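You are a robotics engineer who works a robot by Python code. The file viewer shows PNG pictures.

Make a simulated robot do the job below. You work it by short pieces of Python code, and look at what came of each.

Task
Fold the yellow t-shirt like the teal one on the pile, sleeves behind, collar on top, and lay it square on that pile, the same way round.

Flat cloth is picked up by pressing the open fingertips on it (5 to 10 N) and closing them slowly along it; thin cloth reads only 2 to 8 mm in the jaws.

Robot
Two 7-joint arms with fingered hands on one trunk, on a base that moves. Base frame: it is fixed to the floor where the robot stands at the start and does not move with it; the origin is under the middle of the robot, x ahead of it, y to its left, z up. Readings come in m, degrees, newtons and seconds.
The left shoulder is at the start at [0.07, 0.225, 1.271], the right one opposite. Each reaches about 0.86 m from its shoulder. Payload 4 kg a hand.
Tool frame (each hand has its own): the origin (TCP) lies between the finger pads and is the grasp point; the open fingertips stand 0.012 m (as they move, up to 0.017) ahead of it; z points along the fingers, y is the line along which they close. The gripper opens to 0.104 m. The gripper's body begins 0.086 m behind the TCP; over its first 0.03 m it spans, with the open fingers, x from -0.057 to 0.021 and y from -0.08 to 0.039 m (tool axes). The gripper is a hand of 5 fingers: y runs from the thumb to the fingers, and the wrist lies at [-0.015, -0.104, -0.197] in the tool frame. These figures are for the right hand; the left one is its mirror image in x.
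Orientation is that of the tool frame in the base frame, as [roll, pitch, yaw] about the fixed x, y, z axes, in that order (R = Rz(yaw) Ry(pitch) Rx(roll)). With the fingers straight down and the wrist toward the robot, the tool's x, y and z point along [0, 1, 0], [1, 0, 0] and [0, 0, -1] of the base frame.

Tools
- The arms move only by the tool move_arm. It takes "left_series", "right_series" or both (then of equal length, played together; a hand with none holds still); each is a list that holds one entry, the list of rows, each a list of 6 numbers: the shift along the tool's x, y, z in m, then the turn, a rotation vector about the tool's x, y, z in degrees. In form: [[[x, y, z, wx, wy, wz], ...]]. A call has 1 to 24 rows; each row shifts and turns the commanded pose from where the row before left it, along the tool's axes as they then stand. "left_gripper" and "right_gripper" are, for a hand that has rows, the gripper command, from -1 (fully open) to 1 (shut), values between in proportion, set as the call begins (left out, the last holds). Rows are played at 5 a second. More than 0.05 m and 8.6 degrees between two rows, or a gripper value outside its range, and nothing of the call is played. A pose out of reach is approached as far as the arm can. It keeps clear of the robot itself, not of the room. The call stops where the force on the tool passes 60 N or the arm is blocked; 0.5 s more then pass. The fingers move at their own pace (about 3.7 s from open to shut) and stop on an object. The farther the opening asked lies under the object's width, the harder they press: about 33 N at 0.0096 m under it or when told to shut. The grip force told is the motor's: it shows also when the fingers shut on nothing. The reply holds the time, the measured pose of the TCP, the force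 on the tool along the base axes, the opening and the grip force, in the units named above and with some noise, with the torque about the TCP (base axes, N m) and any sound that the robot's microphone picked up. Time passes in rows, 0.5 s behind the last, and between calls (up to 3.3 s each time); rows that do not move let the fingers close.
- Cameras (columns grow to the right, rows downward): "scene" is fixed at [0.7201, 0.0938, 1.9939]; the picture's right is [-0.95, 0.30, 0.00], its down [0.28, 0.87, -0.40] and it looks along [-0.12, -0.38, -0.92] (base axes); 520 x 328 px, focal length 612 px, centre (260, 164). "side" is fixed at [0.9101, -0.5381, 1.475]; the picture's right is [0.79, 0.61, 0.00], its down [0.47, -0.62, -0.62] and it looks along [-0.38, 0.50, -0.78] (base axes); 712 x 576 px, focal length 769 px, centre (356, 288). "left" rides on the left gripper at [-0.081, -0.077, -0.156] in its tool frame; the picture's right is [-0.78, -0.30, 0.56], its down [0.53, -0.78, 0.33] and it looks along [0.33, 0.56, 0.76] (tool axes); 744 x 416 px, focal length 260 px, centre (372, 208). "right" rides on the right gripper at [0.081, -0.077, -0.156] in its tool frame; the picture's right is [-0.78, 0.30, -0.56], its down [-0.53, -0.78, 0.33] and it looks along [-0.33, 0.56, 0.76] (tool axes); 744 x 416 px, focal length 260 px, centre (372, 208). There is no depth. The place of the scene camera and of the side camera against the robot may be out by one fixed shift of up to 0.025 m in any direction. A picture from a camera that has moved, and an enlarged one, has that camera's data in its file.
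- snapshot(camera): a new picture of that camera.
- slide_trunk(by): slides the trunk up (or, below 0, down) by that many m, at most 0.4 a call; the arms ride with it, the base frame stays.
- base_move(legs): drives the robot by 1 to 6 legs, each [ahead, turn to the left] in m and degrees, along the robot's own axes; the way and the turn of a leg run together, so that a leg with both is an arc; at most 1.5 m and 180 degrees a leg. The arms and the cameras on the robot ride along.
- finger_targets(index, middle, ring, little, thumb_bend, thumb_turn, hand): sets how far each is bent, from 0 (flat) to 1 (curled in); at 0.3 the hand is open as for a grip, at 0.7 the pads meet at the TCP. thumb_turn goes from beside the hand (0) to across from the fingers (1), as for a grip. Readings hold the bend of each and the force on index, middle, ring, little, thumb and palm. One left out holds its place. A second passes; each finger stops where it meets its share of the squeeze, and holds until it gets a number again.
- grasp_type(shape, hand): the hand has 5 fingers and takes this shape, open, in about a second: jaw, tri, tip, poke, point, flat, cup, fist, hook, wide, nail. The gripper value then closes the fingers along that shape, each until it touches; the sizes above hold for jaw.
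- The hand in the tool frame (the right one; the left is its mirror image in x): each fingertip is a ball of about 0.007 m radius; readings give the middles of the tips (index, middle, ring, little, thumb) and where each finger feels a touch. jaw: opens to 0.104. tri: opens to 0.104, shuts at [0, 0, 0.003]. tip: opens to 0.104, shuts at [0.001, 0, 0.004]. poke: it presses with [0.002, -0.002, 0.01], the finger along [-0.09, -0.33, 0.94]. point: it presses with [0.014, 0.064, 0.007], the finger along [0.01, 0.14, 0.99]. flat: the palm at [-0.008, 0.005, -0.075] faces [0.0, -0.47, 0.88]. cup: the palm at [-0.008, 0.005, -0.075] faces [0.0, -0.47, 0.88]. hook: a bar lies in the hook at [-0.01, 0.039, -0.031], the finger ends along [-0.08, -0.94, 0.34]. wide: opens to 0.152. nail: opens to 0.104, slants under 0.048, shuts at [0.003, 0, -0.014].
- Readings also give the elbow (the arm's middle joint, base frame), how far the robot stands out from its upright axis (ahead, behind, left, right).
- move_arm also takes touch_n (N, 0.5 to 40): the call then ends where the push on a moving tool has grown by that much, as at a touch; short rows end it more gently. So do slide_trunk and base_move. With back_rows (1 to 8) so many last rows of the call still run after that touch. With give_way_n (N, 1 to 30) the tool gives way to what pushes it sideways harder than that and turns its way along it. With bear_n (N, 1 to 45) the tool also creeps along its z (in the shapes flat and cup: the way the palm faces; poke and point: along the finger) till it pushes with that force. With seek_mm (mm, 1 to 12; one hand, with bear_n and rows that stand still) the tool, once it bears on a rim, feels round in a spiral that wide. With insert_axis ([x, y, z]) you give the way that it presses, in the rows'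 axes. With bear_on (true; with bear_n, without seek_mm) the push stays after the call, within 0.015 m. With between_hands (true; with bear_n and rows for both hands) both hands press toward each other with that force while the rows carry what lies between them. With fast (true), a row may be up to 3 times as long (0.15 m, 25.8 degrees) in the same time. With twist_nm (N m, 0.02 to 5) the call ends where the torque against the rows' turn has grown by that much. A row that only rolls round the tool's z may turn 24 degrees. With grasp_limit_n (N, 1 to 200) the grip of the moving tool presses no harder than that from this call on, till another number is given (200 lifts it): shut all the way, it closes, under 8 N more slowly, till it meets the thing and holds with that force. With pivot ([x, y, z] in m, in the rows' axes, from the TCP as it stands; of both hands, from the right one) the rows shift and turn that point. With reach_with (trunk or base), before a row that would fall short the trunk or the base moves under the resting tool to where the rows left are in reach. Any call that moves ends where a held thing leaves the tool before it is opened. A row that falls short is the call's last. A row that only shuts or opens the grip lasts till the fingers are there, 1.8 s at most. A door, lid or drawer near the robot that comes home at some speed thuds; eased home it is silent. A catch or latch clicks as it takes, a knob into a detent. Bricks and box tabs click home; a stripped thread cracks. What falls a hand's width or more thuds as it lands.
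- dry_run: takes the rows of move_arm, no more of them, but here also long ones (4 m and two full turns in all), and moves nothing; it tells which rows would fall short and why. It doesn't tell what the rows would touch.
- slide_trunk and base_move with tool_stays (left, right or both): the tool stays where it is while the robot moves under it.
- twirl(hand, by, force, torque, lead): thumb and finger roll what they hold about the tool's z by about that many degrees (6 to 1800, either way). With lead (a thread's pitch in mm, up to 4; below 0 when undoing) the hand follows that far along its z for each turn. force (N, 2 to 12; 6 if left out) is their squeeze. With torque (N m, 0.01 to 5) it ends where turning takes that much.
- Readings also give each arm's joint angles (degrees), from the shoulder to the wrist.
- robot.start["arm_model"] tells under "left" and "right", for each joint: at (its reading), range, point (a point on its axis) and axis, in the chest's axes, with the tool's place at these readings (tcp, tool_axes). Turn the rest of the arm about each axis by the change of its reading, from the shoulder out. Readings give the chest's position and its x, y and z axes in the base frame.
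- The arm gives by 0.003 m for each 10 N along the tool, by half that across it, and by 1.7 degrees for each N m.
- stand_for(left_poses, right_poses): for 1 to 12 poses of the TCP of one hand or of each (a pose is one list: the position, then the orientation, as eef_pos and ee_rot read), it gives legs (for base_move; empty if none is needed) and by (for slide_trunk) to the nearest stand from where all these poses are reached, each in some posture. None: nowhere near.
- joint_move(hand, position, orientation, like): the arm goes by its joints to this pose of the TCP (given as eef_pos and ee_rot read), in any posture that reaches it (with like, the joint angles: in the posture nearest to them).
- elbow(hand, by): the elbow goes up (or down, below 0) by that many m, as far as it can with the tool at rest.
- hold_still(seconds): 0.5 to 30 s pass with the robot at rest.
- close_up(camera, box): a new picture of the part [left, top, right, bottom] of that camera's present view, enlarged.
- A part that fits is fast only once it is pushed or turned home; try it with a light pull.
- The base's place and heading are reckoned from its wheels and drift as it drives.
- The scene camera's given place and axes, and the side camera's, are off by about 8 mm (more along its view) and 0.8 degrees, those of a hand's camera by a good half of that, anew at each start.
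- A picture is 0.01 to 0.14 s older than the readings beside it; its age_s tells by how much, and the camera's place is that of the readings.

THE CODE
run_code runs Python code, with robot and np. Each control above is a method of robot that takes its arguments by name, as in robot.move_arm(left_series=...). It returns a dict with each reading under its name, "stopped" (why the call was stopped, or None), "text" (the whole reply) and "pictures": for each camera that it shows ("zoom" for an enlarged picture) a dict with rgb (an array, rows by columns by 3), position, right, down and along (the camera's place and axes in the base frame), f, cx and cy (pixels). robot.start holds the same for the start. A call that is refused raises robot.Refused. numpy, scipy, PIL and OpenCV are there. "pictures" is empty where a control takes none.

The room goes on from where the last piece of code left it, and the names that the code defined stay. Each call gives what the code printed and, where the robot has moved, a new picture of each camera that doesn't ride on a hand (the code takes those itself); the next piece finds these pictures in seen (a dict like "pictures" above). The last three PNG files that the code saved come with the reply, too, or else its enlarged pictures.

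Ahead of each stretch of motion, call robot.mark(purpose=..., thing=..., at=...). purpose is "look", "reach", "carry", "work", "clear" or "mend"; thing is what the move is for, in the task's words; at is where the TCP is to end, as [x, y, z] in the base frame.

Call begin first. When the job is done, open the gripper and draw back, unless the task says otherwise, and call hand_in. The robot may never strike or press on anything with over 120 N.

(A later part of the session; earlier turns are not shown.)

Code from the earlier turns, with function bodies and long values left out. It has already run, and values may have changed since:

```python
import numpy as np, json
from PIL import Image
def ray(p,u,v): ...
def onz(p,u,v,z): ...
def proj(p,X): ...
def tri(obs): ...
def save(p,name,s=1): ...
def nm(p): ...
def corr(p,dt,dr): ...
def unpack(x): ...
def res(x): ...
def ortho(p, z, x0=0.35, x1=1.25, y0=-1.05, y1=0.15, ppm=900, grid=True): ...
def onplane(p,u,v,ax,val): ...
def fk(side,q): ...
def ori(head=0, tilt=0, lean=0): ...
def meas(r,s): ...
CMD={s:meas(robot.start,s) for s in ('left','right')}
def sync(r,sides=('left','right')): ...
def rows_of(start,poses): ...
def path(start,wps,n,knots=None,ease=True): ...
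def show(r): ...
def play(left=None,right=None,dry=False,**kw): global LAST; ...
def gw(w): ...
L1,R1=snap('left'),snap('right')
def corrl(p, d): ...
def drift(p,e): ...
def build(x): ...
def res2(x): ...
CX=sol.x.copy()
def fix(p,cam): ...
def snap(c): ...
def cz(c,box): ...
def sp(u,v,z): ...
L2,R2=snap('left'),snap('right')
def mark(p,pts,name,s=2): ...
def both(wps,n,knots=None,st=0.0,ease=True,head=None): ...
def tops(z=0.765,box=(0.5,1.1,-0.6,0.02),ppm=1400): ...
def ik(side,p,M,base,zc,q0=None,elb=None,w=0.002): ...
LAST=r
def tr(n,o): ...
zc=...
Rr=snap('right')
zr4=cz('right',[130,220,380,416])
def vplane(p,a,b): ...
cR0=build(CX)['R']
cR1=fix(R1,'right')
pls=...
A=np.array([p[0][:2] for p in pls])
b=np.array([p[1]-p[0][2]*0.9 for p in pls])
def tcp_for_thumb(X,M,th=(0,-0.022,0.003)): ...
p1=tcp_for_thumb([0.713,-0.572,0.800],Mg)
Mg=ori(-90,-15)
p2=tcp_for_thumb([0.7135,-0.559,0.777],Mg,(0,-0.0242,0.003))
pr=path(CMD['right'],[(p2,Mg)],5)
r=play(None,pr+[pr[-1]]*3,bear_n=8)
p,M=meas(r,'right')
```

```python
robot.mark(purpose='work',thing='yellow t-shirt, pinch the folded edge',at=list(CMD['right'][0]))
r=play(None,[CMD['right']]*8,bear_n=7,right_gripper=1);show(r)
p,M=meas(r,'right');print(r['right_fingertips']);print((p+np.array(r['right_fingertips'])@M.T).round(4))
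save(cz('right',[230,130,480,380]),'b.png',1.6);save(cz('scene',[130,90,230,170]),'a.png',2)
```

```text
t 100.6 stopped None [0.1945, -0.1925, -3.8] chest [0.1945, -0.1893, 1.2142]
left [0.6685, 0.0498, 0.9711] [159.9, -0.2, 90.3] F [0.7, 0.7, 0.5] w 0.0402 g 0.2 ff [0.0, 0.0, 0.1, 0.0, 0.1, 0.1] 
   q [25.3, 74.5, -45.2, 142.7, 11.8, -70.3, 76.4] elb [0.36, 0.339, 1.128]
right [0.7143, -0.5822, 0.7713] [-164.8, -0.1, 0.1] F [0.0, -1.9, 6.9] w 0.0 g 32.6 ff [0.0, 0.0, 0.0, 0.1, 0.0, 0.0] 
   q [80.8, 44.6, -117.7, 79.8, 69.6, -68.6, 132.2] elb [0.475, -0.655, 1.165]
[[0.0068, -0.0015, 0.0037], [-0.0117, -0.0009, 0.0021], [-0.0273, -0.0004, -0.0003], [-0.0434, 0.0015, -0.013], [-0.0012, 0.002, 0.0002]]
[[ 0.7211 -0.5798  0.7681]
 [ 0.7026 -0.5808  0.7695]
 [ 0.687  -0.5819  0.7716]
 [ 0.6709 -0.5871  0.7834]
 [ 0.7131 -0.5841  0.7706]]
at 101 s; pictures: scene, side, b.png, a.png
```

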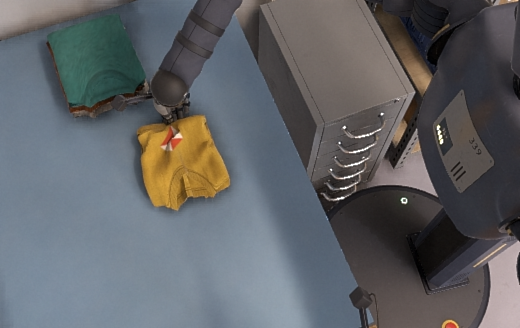

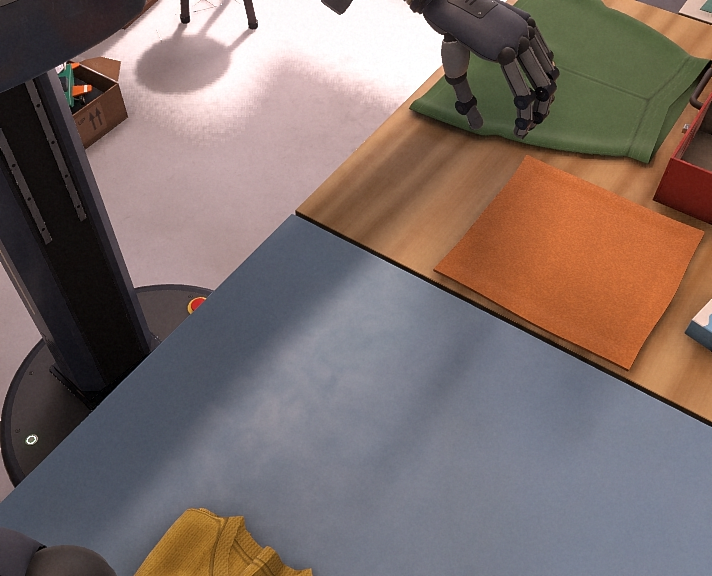

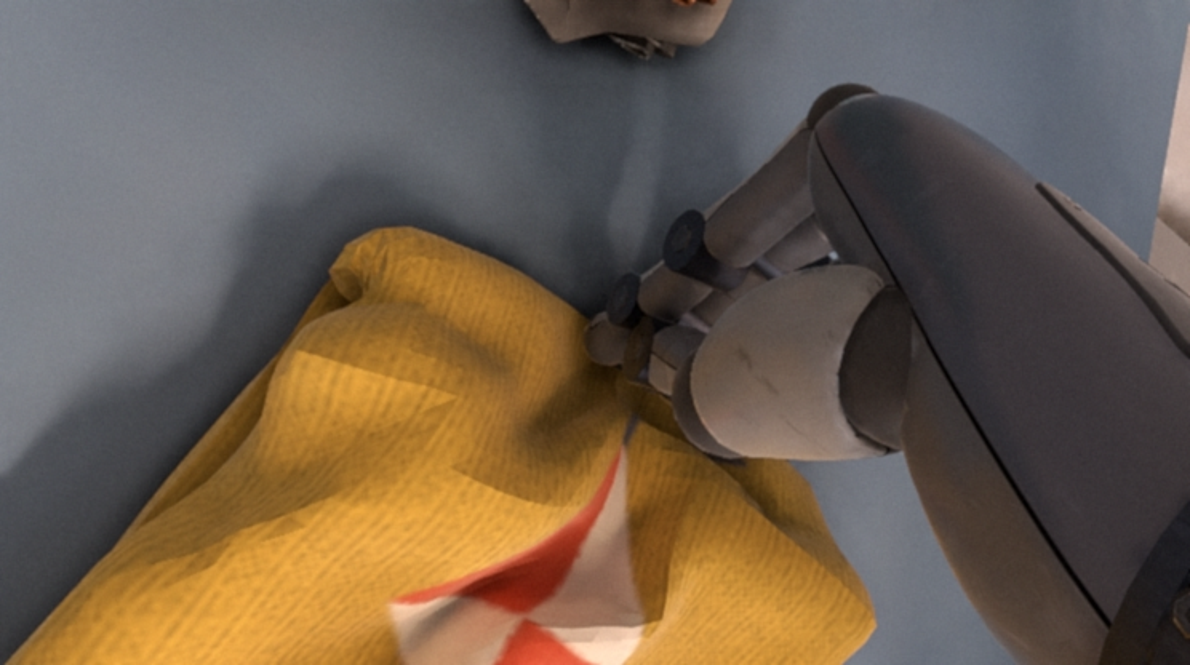

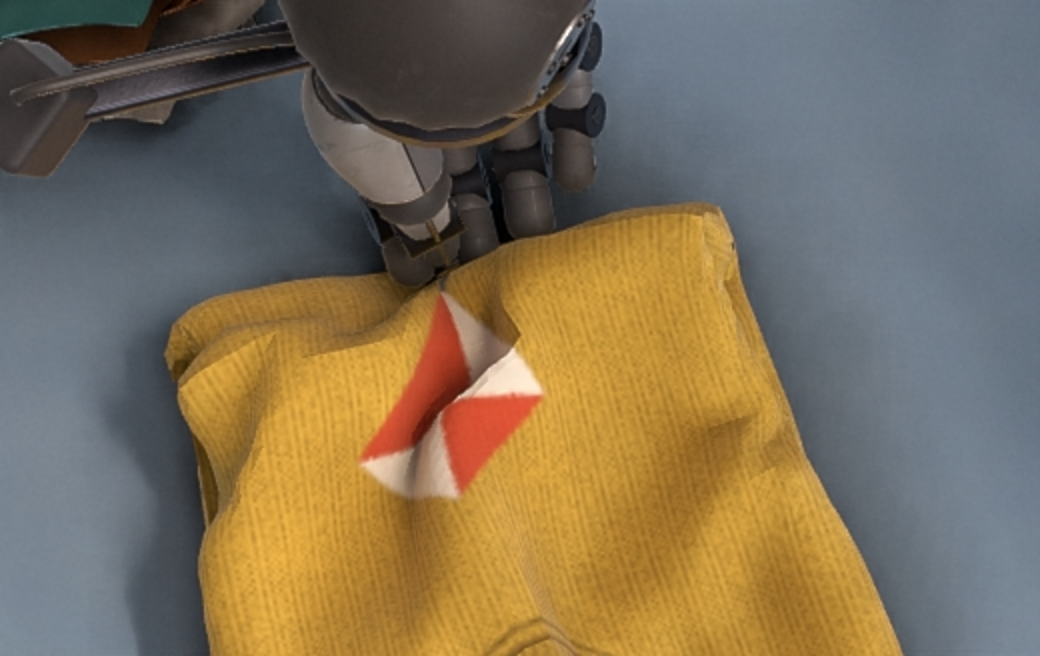

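```python
sync(LAST,['right'])
Mg=ori(-90,-10)
p0=CMD['right'][0]+[0,-0.003,0.014]
p1=tcp_for_thumb([0.7135,-0.540,0.815],Mg,(0,-0.037,0.003))
robot.mark(purpose='mend',thing='yellow t-shirt, grip the folded edge anew',at=list(p1))
pr=path(CMD['right'],[(p0+[0,0,0.012],CMD['right'][1])],3)
r=play(None,pr);print(r['right_gripper_width'])
za=cz('right',[230,130,480,380]);save(za,'c.png',1.4)
```

```text
0.0
at 102 s; pictures: scene, side, c.png
```

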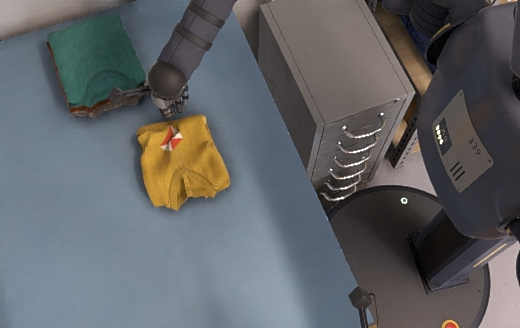

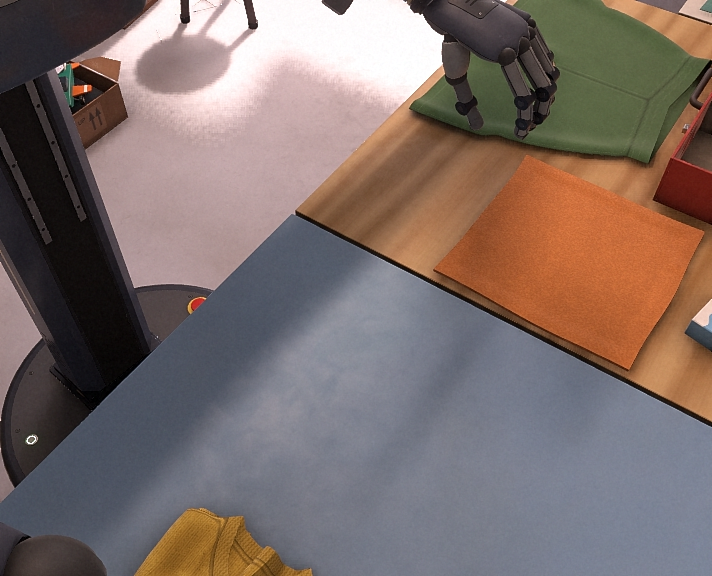

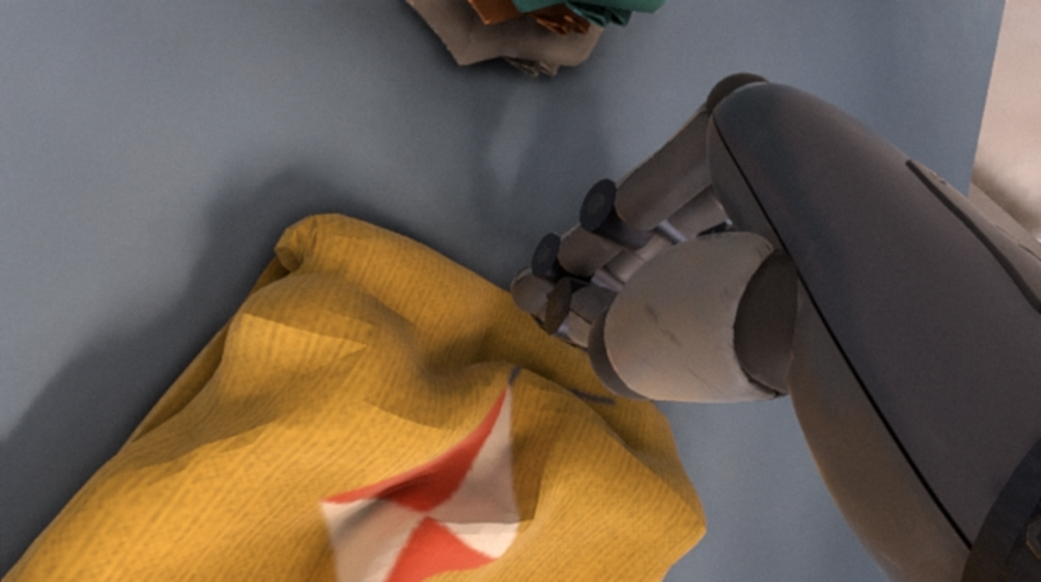

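```python
p1=tcp_for_thumb([0.7135,-0.543,0.812],Mg,(0,-0.037,0.003))
p2=tcp_for_thumb([0.7135,-0.541,0.780],Mg,(0,-0.037,0.003))
pr=path(CMD['right'],[(p1+[0,-0.002,0.004],Mg)],7)
r=play(None,pr,right_gripper=gw(0.06))
pr=path(CMD['right'],[(p2,Mg)],6)
r=play(None,pr+[pr[-1]]*4,bear_n=9);show(r)
p,M=meas(r,'right');print((p+np.array(r['right_fingertips'])@M.T).round(4))
save(cz('right',[230,130,480,380]),'b.png',1.6);save(cz('scene',[130,90,230,170]),'a.png',2)
```

```text
t 106.0 stopped None [0.1945, -0.1925, -3.8] chest [0.1947, -0.1893, 1.2142]
left [0.6685, 0.0499, 0.9709] [159.9, -0.2, 90.3] F [0.8, 0.9, 0.2] w 0.0402 g 0.2 ff [0.0, 0.0, 0.0, 0.0, 0.0, 0.0] 
   q [25.3, 74.5, -45.2, 142.7, 11.7, -70.3, 76.4] elb [0.36, 0.339, 1.128]
right [0.7143, -0.5777, 0.7772] [-170.7, 0.0, 0.1] F [1.0, -1.0, 8.2] w 0.061 g 0.1 ff [4.8, 0.6, 0.0, 0.0, 0.1, 0.1] 
   q [80.7, 42.3, -117.5, 81.3, 65.0, -74.5, 136.9] elb [0.484, -0.646, 1.164]
[[ 0.7199 -0.6135  0.7672]
 [ 0.7031 -0.6139  0.7665]
 [ 0.6873 -0.6154  0.7708]
 [ 0.6716 -0.6189  0.7825]
 [ 0.7147 -0.5406  0.7803]]
at 107 s; pictures: scene, side, b.png, a.png
```

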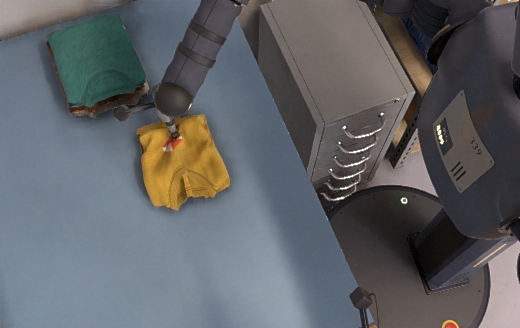

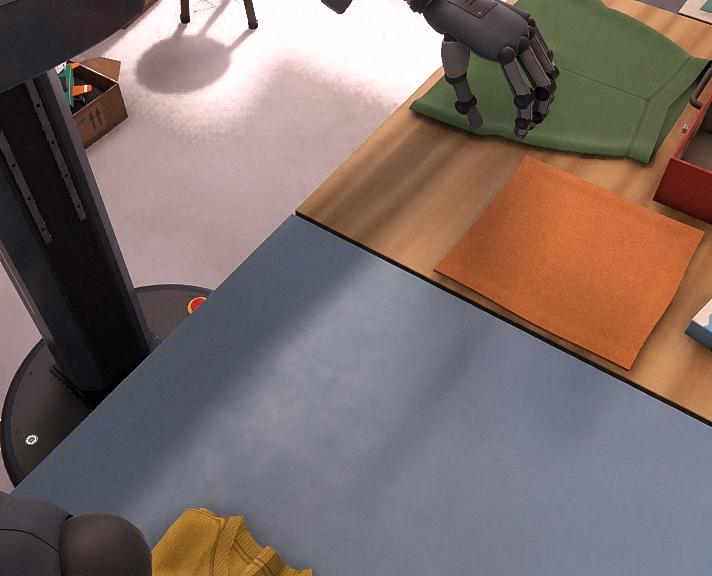

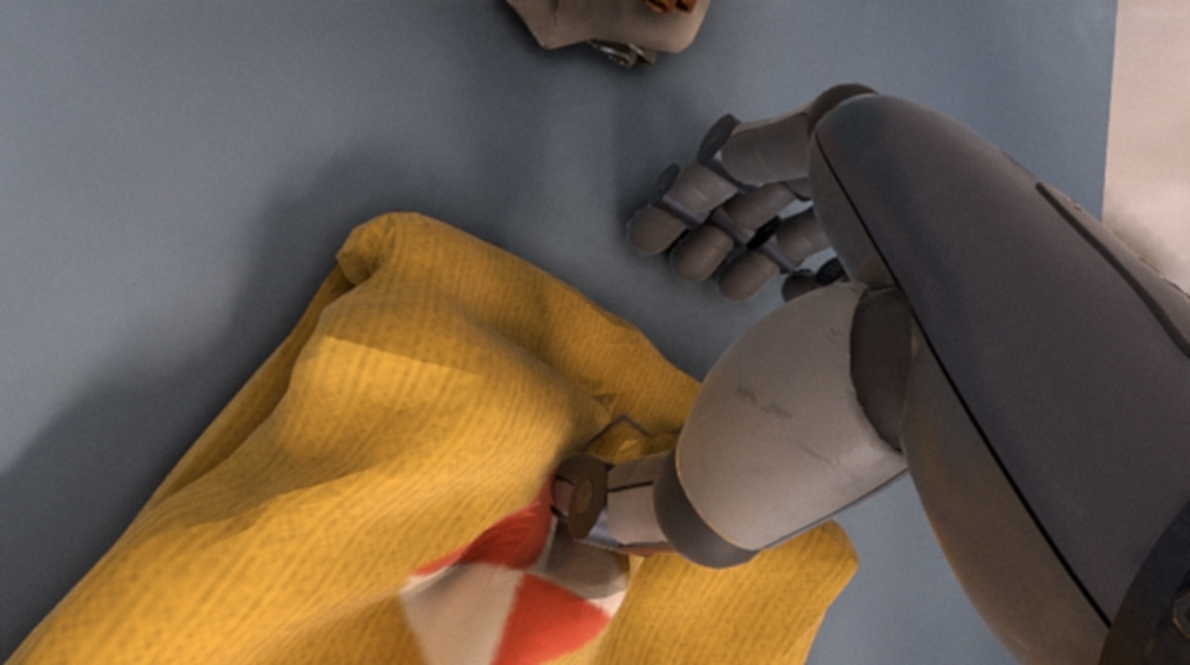

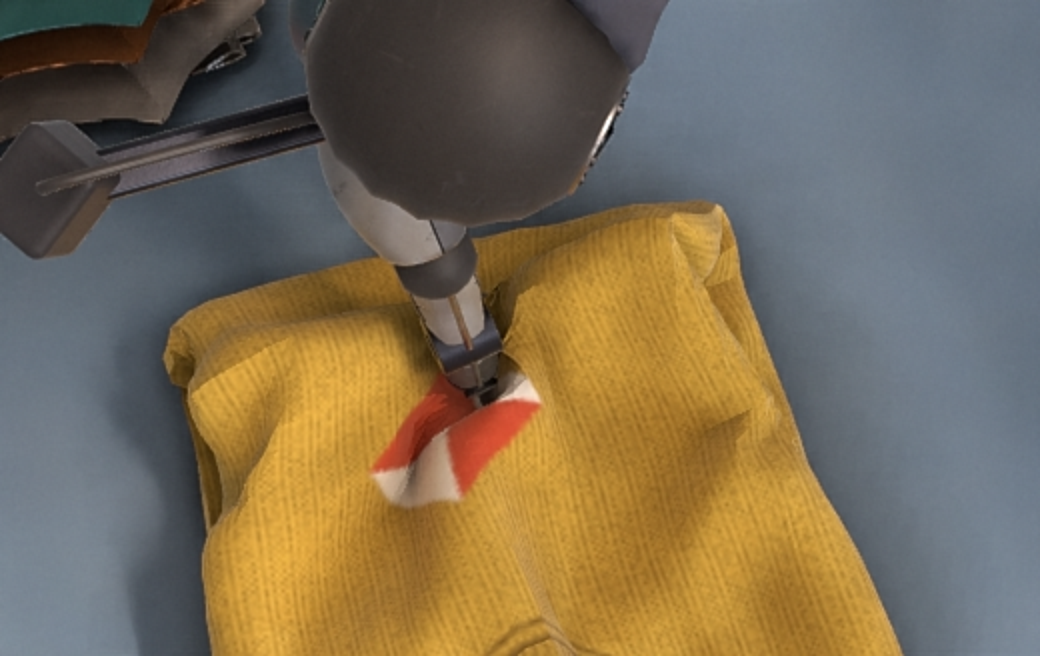

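```python
p=CMD['right'][0]
pr=path(CMD['right'],[(p+[0,0.006,-0.001],ori(-90,-10)),(p+[0,0.018,-0.001],ori(-90,-19))],7,knots=[0,3,7],ease=False)
robot.mark(purpose='work',thing='yellow t-shirt, pinch the folded edge',at=list(pr[-1][0]))
r=play(None,pr+[pr[-1]]*3,bear_n=8,right_gripper=1);show(r)
p,M=meas(r,'right');print(r['right_fingertips']);print((p+np.array(r['right_fingertips'])@M.T).round(4))
save(cz('right',[230,130,480,380]),'b.png',1.6);save(cz('scene',[120,90,250,220]),'a.png',2)
```

```text
t 109.2 stopped None [0.1945, -0.1925, -3.8] chest [0.1944, -0.1895, 1.2142]
left [0.6683, 0.0498, 0.9713] [159.8, -0.2, 90.3] F [1.4, 1.0, 0.4] w 0.0402 g 0.0 ff [0.1, 0.0, 0.1, 0.1, 0.1, 0.1] 
   q [25.3, 74.5, -45.2, 142.7, 11.8, -70.3, 76.4] elb [0.36, 0.339, 1.128]
right [0.7142, -0.5641, 0.7849] [-161.1, 0.1, -0.4] F [-0.7, -2.1, 7.8] w 0.0188 g 0.1 ff [6.4, 0.0, 0.0, 0.0, 0.1, 0.0] 
   q [80.2, 46.1, -113.3, 81.9, 71.1, -70.3, 131.1] elb [0.469, -0.661, 1.165]
[[0.0053, 0.0442, 0.0032], [-0.0107, 0.0011, 0.0053], [-0.0275, 0.0057, -0.0007], [-0.0432, 0.0027, -0.012], [0.0001, -0.0136, 0.0028]]
[[ 0.7192 -0.6049  0.7675]
 [ 0.7035 -0.5633  0.7795]
 [ 0.6867 -0.5695  0.7838]
 [ 0.671  -0.5702  0.7955]
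 [ 0.7144 -0.5503  0.7867]]
at 110 s; pictures: scene, side, b.png, a.png
```

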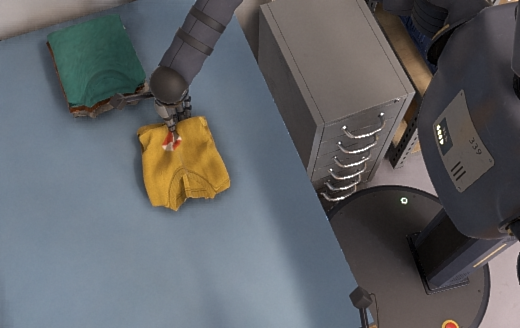

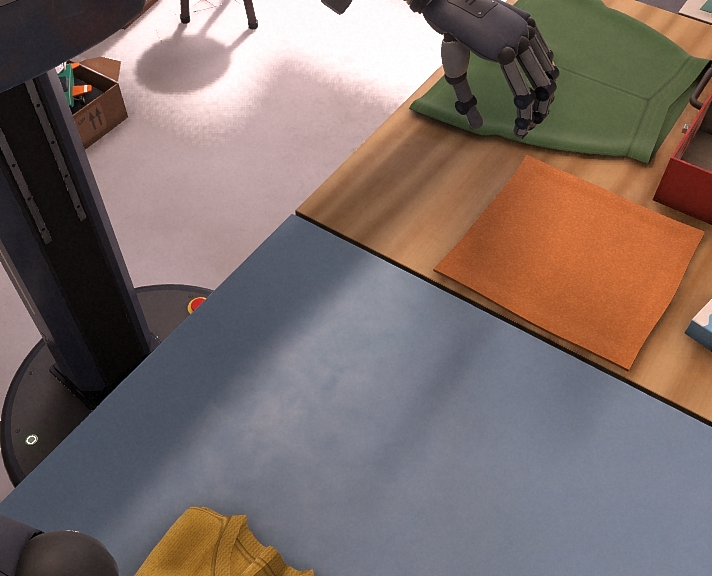

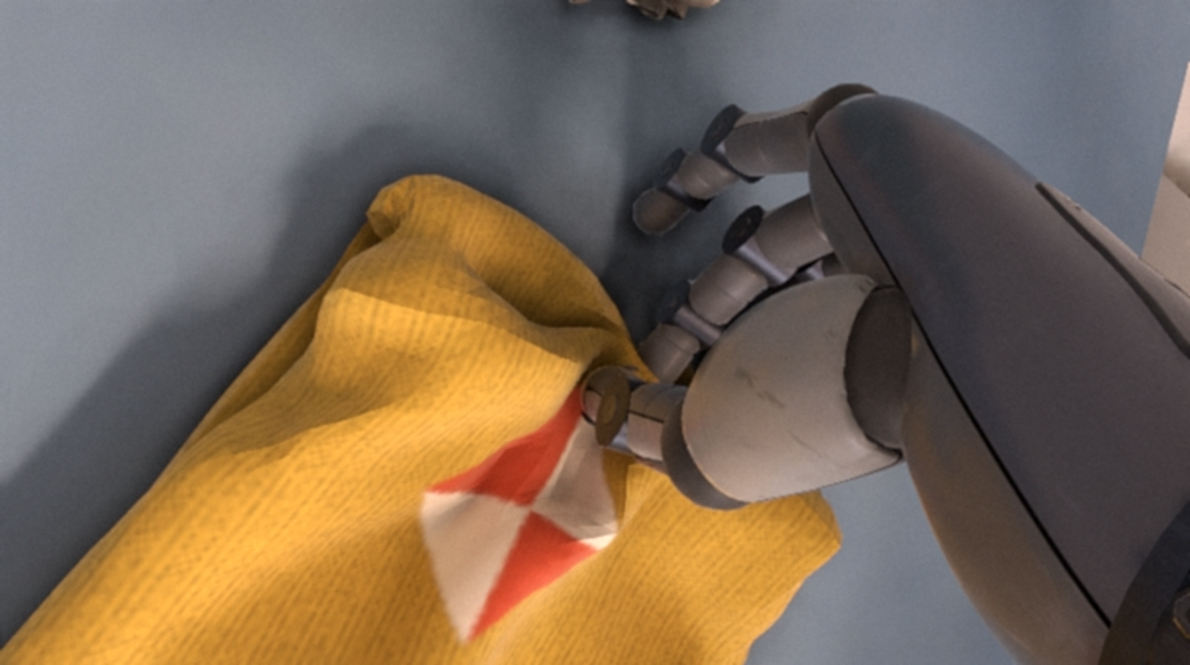

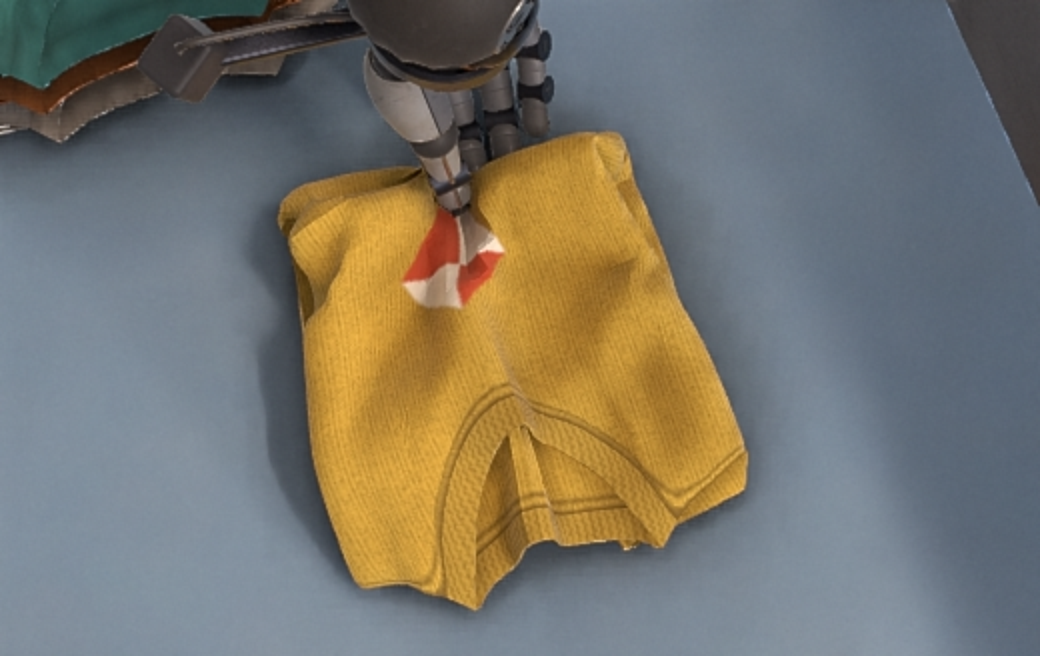

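```python
p,M=CMD['right']
pr=path(CMD['right'],[(p+[0,0,0.003],ori(-90,-17))],2)
robot.mark(purpose='mend',thing='yellow t-shirt, finish the pinch',at=list(pr[-1][0]))
r=play(None,pr+[pr[-1]]*7,right_gripper=1);show(r)
p,M=meas(r,'right');print(r['right_fingertips']);print((p+np.array(r['right_fingertips'])@M.T).round(4))
save(cz('right',[230,130,480,380]),'b.png',1.6);save(cz('scene',[120,90,250,220]),'a.png',2)
```

```text
t 110.9 stopped stopped in row 4 (right hand): the held thing left the tool; the commanded pose is now the measured one [0.1945, -0.1925, -3.8] chest [0.1952, -0.1899, 1.2142]
left [0.669, 0.0495, 0.9711] [159.9, -0.2, 90.3] F [1.6, 0.8, 0.4] w 0.0402 g 0.1 ff [0.0, 0.0, 0.0, 0.1, 0.0, 0.0] 
   q [25.3, 74.5, -45.2, 142.7, 11.8, -70.3, 76.3] elb [0.36, 0.339, 1.128]
right [0.7132, -0.5621, 0.7843] [-162.4, -0.1, 0.5] F [-0.2, -0.5, 1.9] w 0.0 g 0.2 ff [0.0, 0.1, 0.0, 0.0, 0.0, 0.1] 
   q [80.4, 45.8, -113.8, 83.0, 69.6, -70.9, 132.2] elb [0.47, -0.66, 1.166]
[[0.0049, 0.0272, 0.0041], [-0.0103, -0.0048, 0.0026], [-0.0272, 0.0084, -0.0003], [-0.0431, 0.011, -0.0128], [0.0019, 0.0115, -0.0012]]
[[ 0.7183 -0.5867  0.7722]
 [ 0.7029 -0.5568  0.7833]
 [ 0.6861 -0.5704  0.782 ]
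 [ 0.6702 -0.5768  0.7931]
 [ 0.7152 -0.5734  0.782 ]]
at 112 s; pictures: scene, side, b.png, a.png
```

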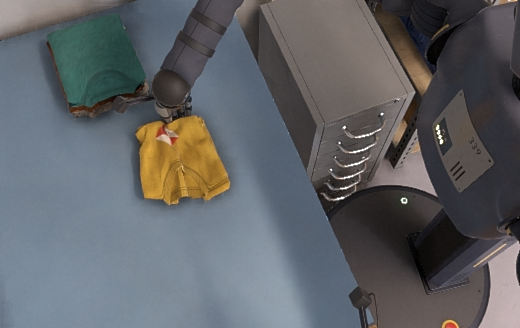

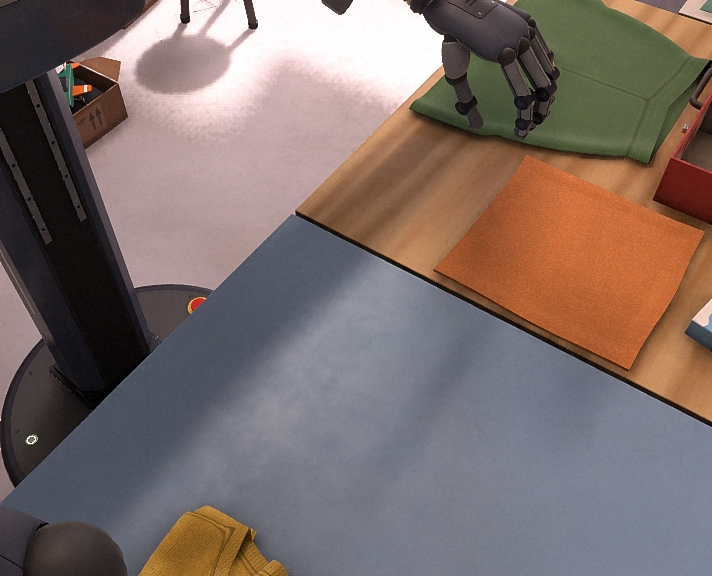

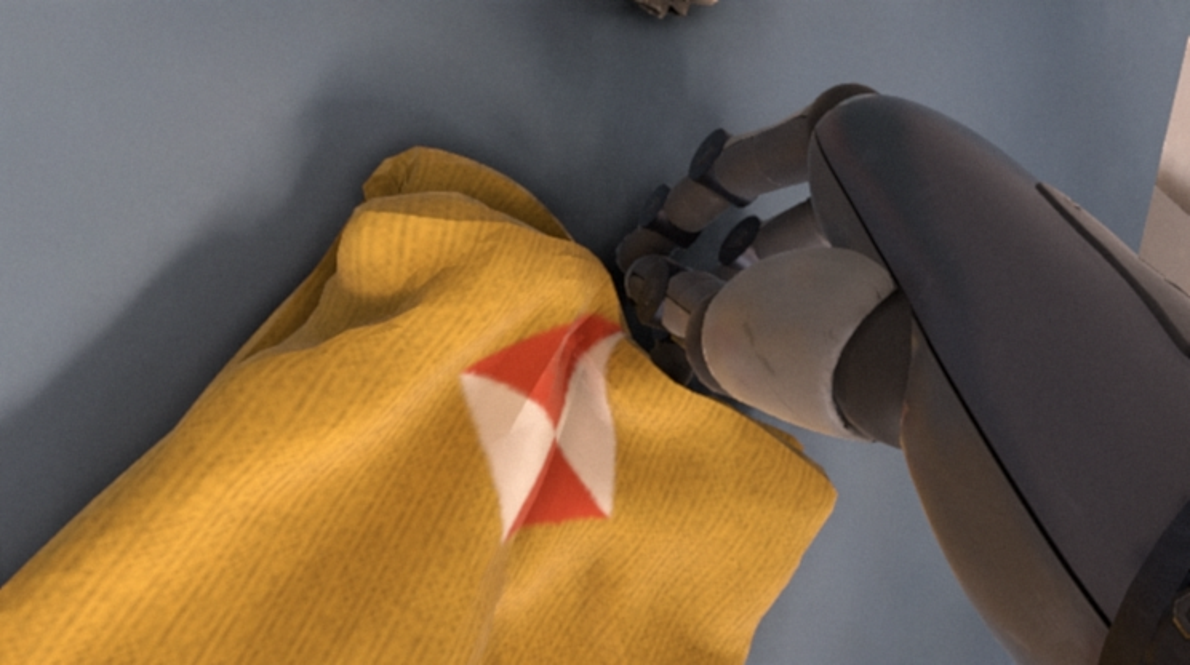

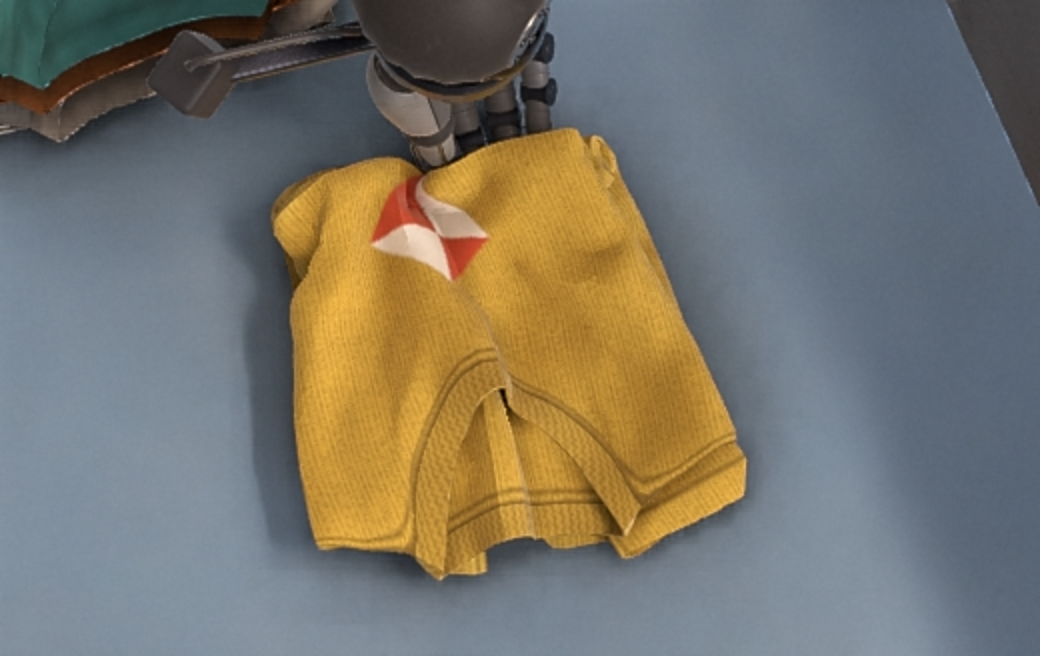

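```python
sync(LAST,['right'])
p,M=CMD['right']
robot.mark(purpose='mend',thing='yellow t-shirt, draw out of the fold',at=[0.713,-0.59,0.83])
pr=path(CMD['right'],[(p+[0,-0.022,0.006],M),(p+[0,-0.028,0.045],ori(-90,-12))],7)
r=play(None,pr)
pr=path(CMD['right'],[(np.array([0.713,-0.52,0.865]),ori(-90,-5)),(np.array([0.713,-0.425,0.85]),ori(-90,0))],11)
d=play(None,pr,dry=True)
robot.mark(purpose='reach',thing='yellow t-shirt, collar end',at=list(pr[-1][0]))
r=play(None,pr,right_gripper=gw(0.04));show(r)
Rr=snap('right');save(Rr,'b.png',1.6);zd=cz('side',[100,440,360,576]);save(zd,'c.png',1.6);zc=cz('scene',[120,90,250,220]);save(zc,'a.png',2)
```

```text
right_series max step 0.019 1.7
every row is in reach
right 
t 116.4 stopped None [0.1945, -0.1925, -3.8] chest [0.1951, -0.1898, 1.2132]
left [0.669, 0.0495, 0.9709] [159.9, -0.2, 90.3] F [1.4, -0.3, 0.0] w 0.0402 g 0.1 ff [0.1, 0.0, 0.0, 0.0, 0.0, 0.0] 
   q [25.4, 74.6, -45.1, 142.8, 12.0, -70.4, 76.3] elb [0.36, 0.339, 1.128]
right [0.7126, -0.4245, 0.8503] [-179.7, 0.1, 0.0] F [0.2, 0.5, 1.3] w 0.0412 g 0.0 ff [0.0, 0.1, 0.0, 0.1, 0.1, 0.0] 
   q [85.0, 24.0, -112.6, 87.9, 69.4, -98.2, 154.0] elb [0.546, -0.559, 1.179]
at 116 s; pictures: scene, side, b.png, c.png, a.png
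```

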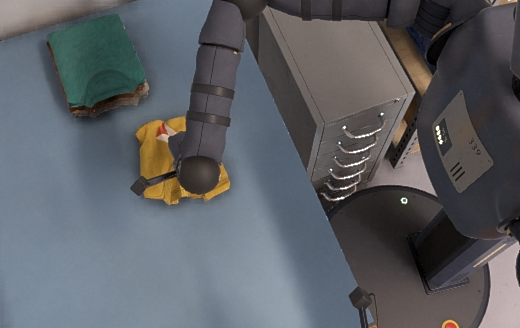

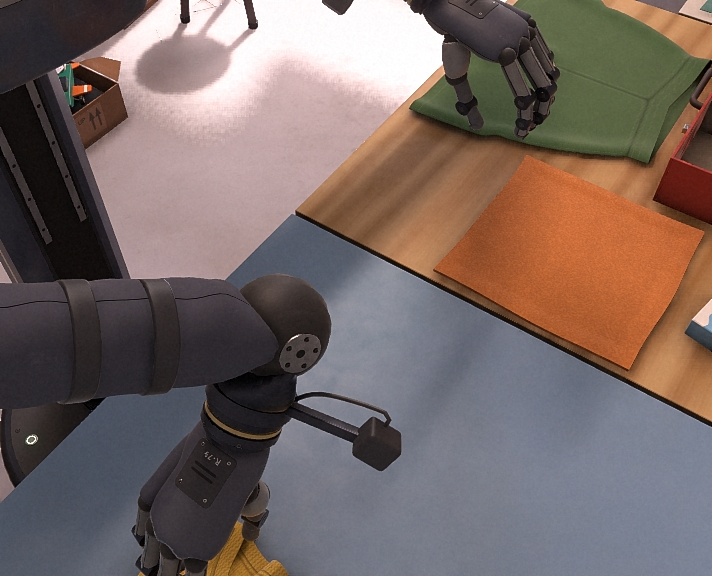

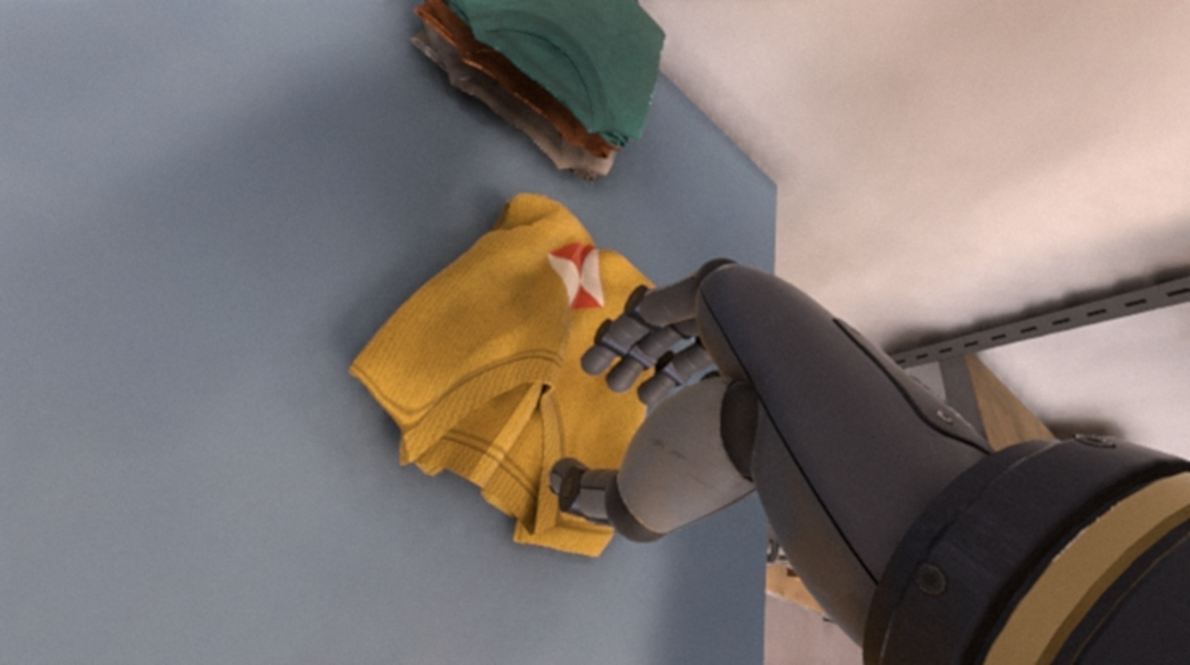

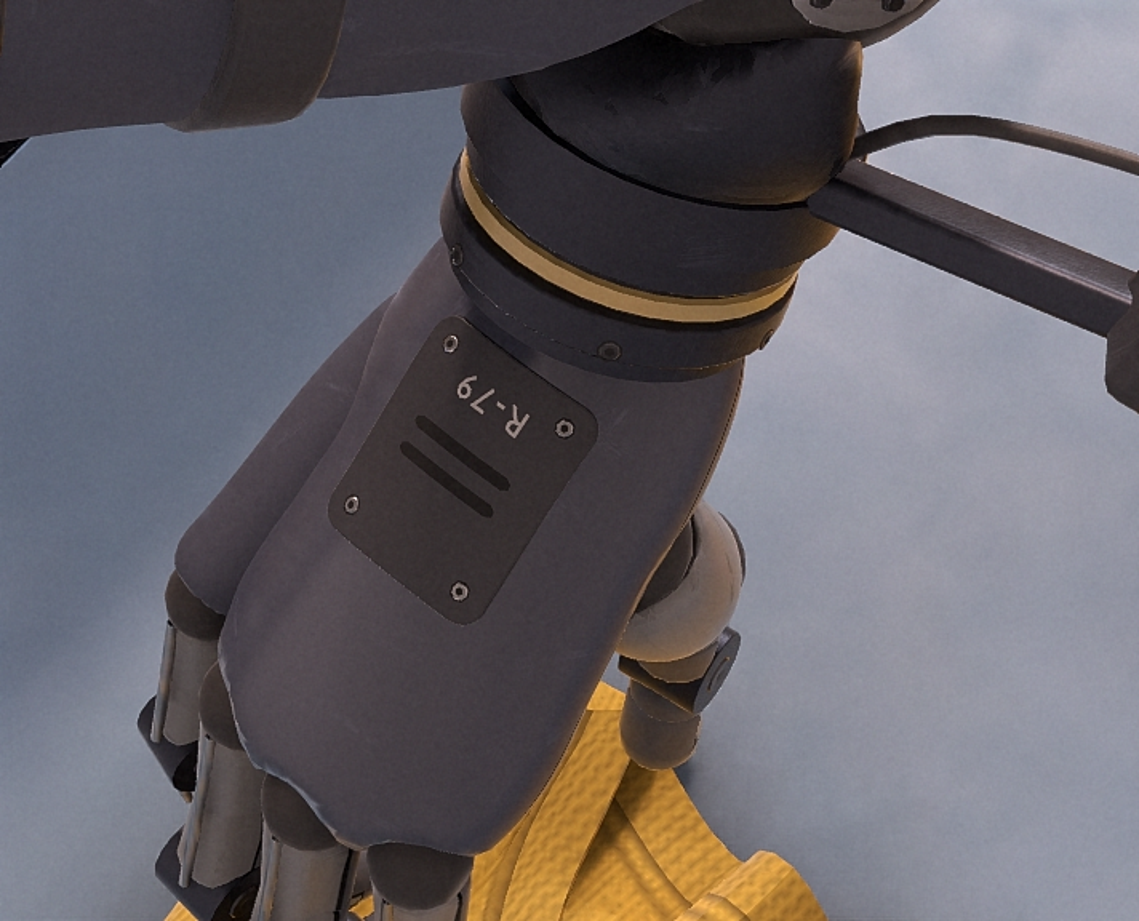

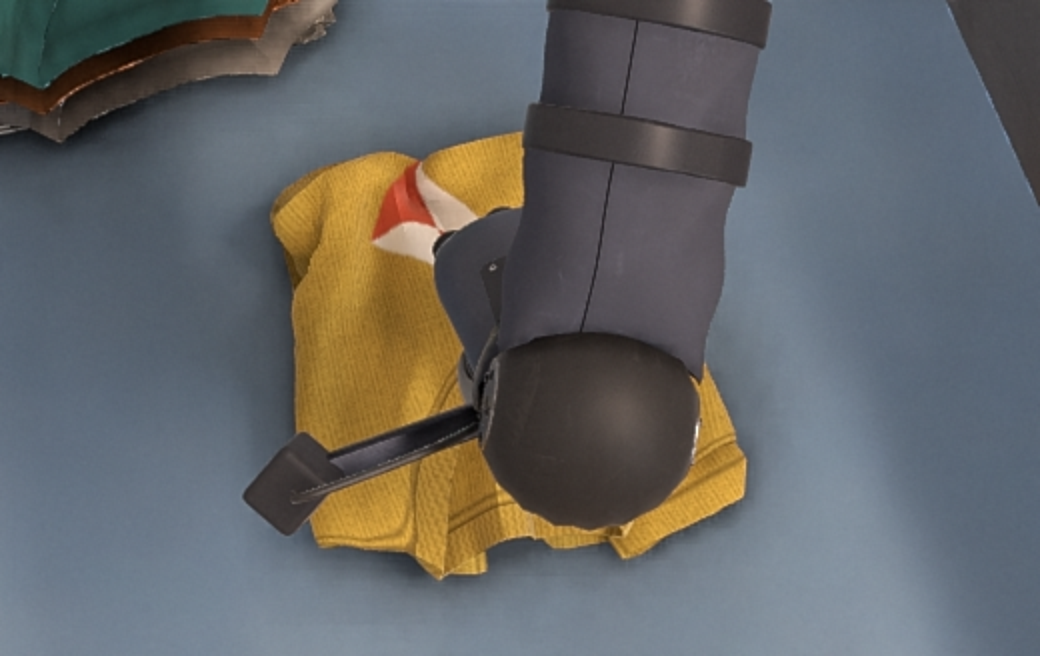

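```python
za=cz('right',[205,200,400,360]);save(za,'a.png',1.8)
zb=cz('scene',[135,165,240,215]);save(zb,'b.png',2.4)
Image.fromarray(np.hstack([ortho(p,0.772,0.60,0.83,-0.60,-0.34,2800) for p in (cz('right',[205,100,420,360]),zc)])).save('c.png')
```

```text
at 116 s; pictures: a.png, b.png, c.png
```

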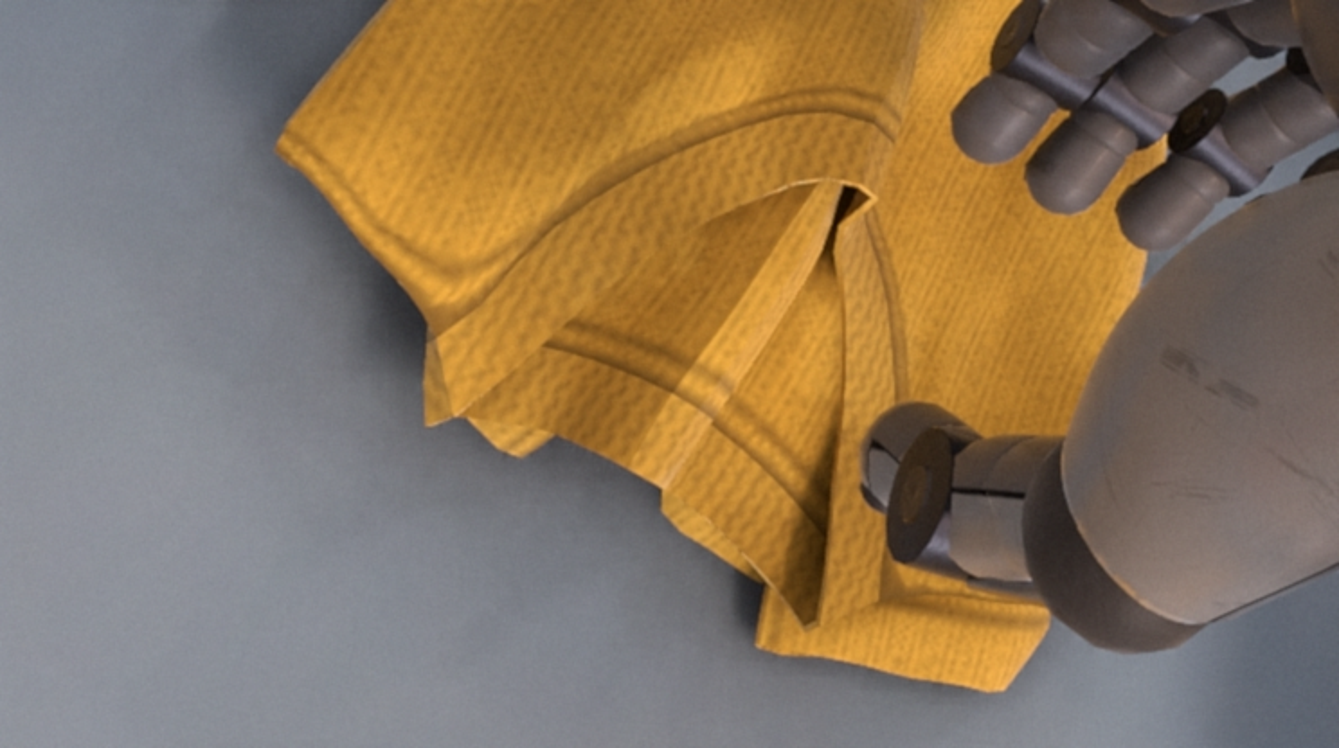

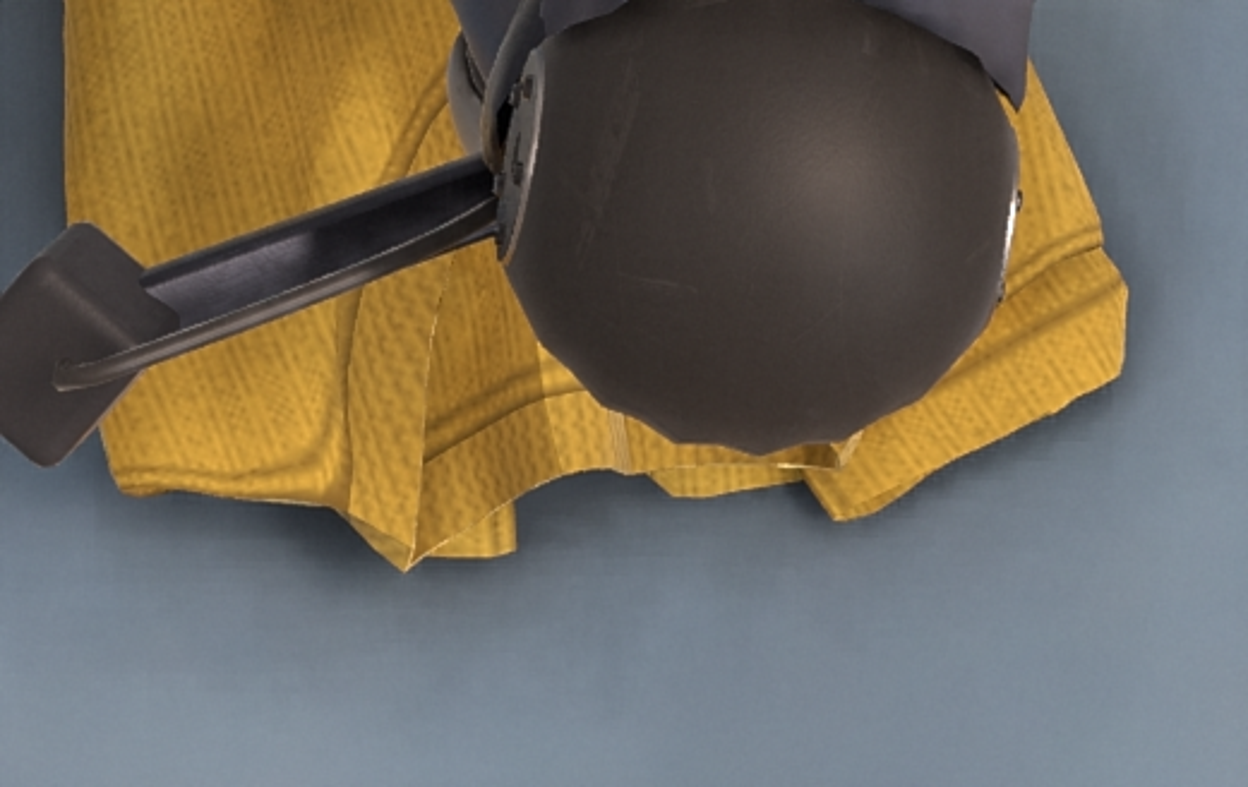

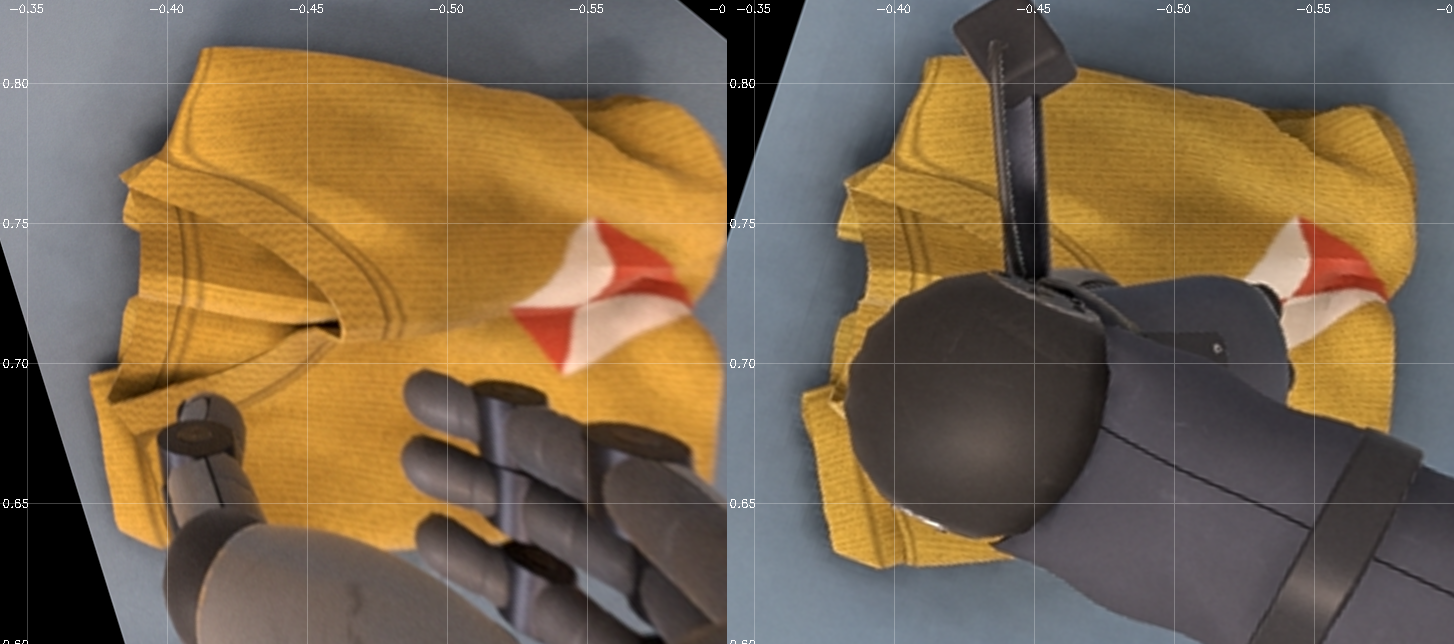

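```python
sync(LAST,['right'])
Mg=ori(-90,3)
g=np.array([0.718,-0.429,0.779])
test=path(CMD['right'],[(g,Mg)],4)
test+=path(test[-1],[(g+[0,-0.02,0.07],ori(-90,3)),(g+[0,-0.09,0.17],ori(-90,3)),(g+[0,-0.15,0.26],ori(-90,5))],18)
d=play(None,test,dry=True)
robot.mark(purpose='reach',thing='yellow t-shirt, collar end',at=list(g))
pr=path(CMD['right'],[(g+[0,0,0.02],Mg)],5);r=play(None,pr)
pr=path(CMD['right'],[(g,Mg)],5)
r=play(None,pr+[pr[-1]]*5,bear_n=10);show(r)
p,M=meas(r,'right');print((p+np.array(r['right_fingertips'])@M.T).round(4))
save(cz('right',[200,130,480,400]),'b.png',1.6)
```

```text
right_series max step 0.022 1.0
every row is in reach
right 
t 120.3 stopped None [0.1945, -0.1925, -3.8] chest [0.1947, -0.1894, 1.2145]
left [0.6686, 0.0498, 0.9709] [159.9, -0.2, 90.3] F [2.0, -0.5, -0.4] w 0.0402 g 0.0 ff [0.1, 0.0, 0.0, 0.0, 0.0, 0.0] 
   q [25.2, 74.5, -45.2, 142.7, 11.7, -70.3, 76.4] elb [0.36, 0.339, 1.128]
right [0.7191, -0.4307, 0.7783] [176.4, -0.1, -0.2] F [-0.1, -0.1, 7.9] w 0.0422 g 1.0 ff [0.1, 0.1, 0.0, 0.0, 0.0, 0.0] 
   q [77.2, 18.1, -116.5, 76.1, 64.3, -93.8, 153.9] elb [0.551, -0.527, 1.135]
[[ 0.7246 -0.4574  0.7771]
 [ 0.708  -0.4578  0.7777]
 [ 0.692  -0.4588  0.7798]
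 [ 0.6762 -0.4588  0.7914]
 [ 0.7194 -0.4031  0.7732]]
at 120 s; pictures: scene, side, b.png
```

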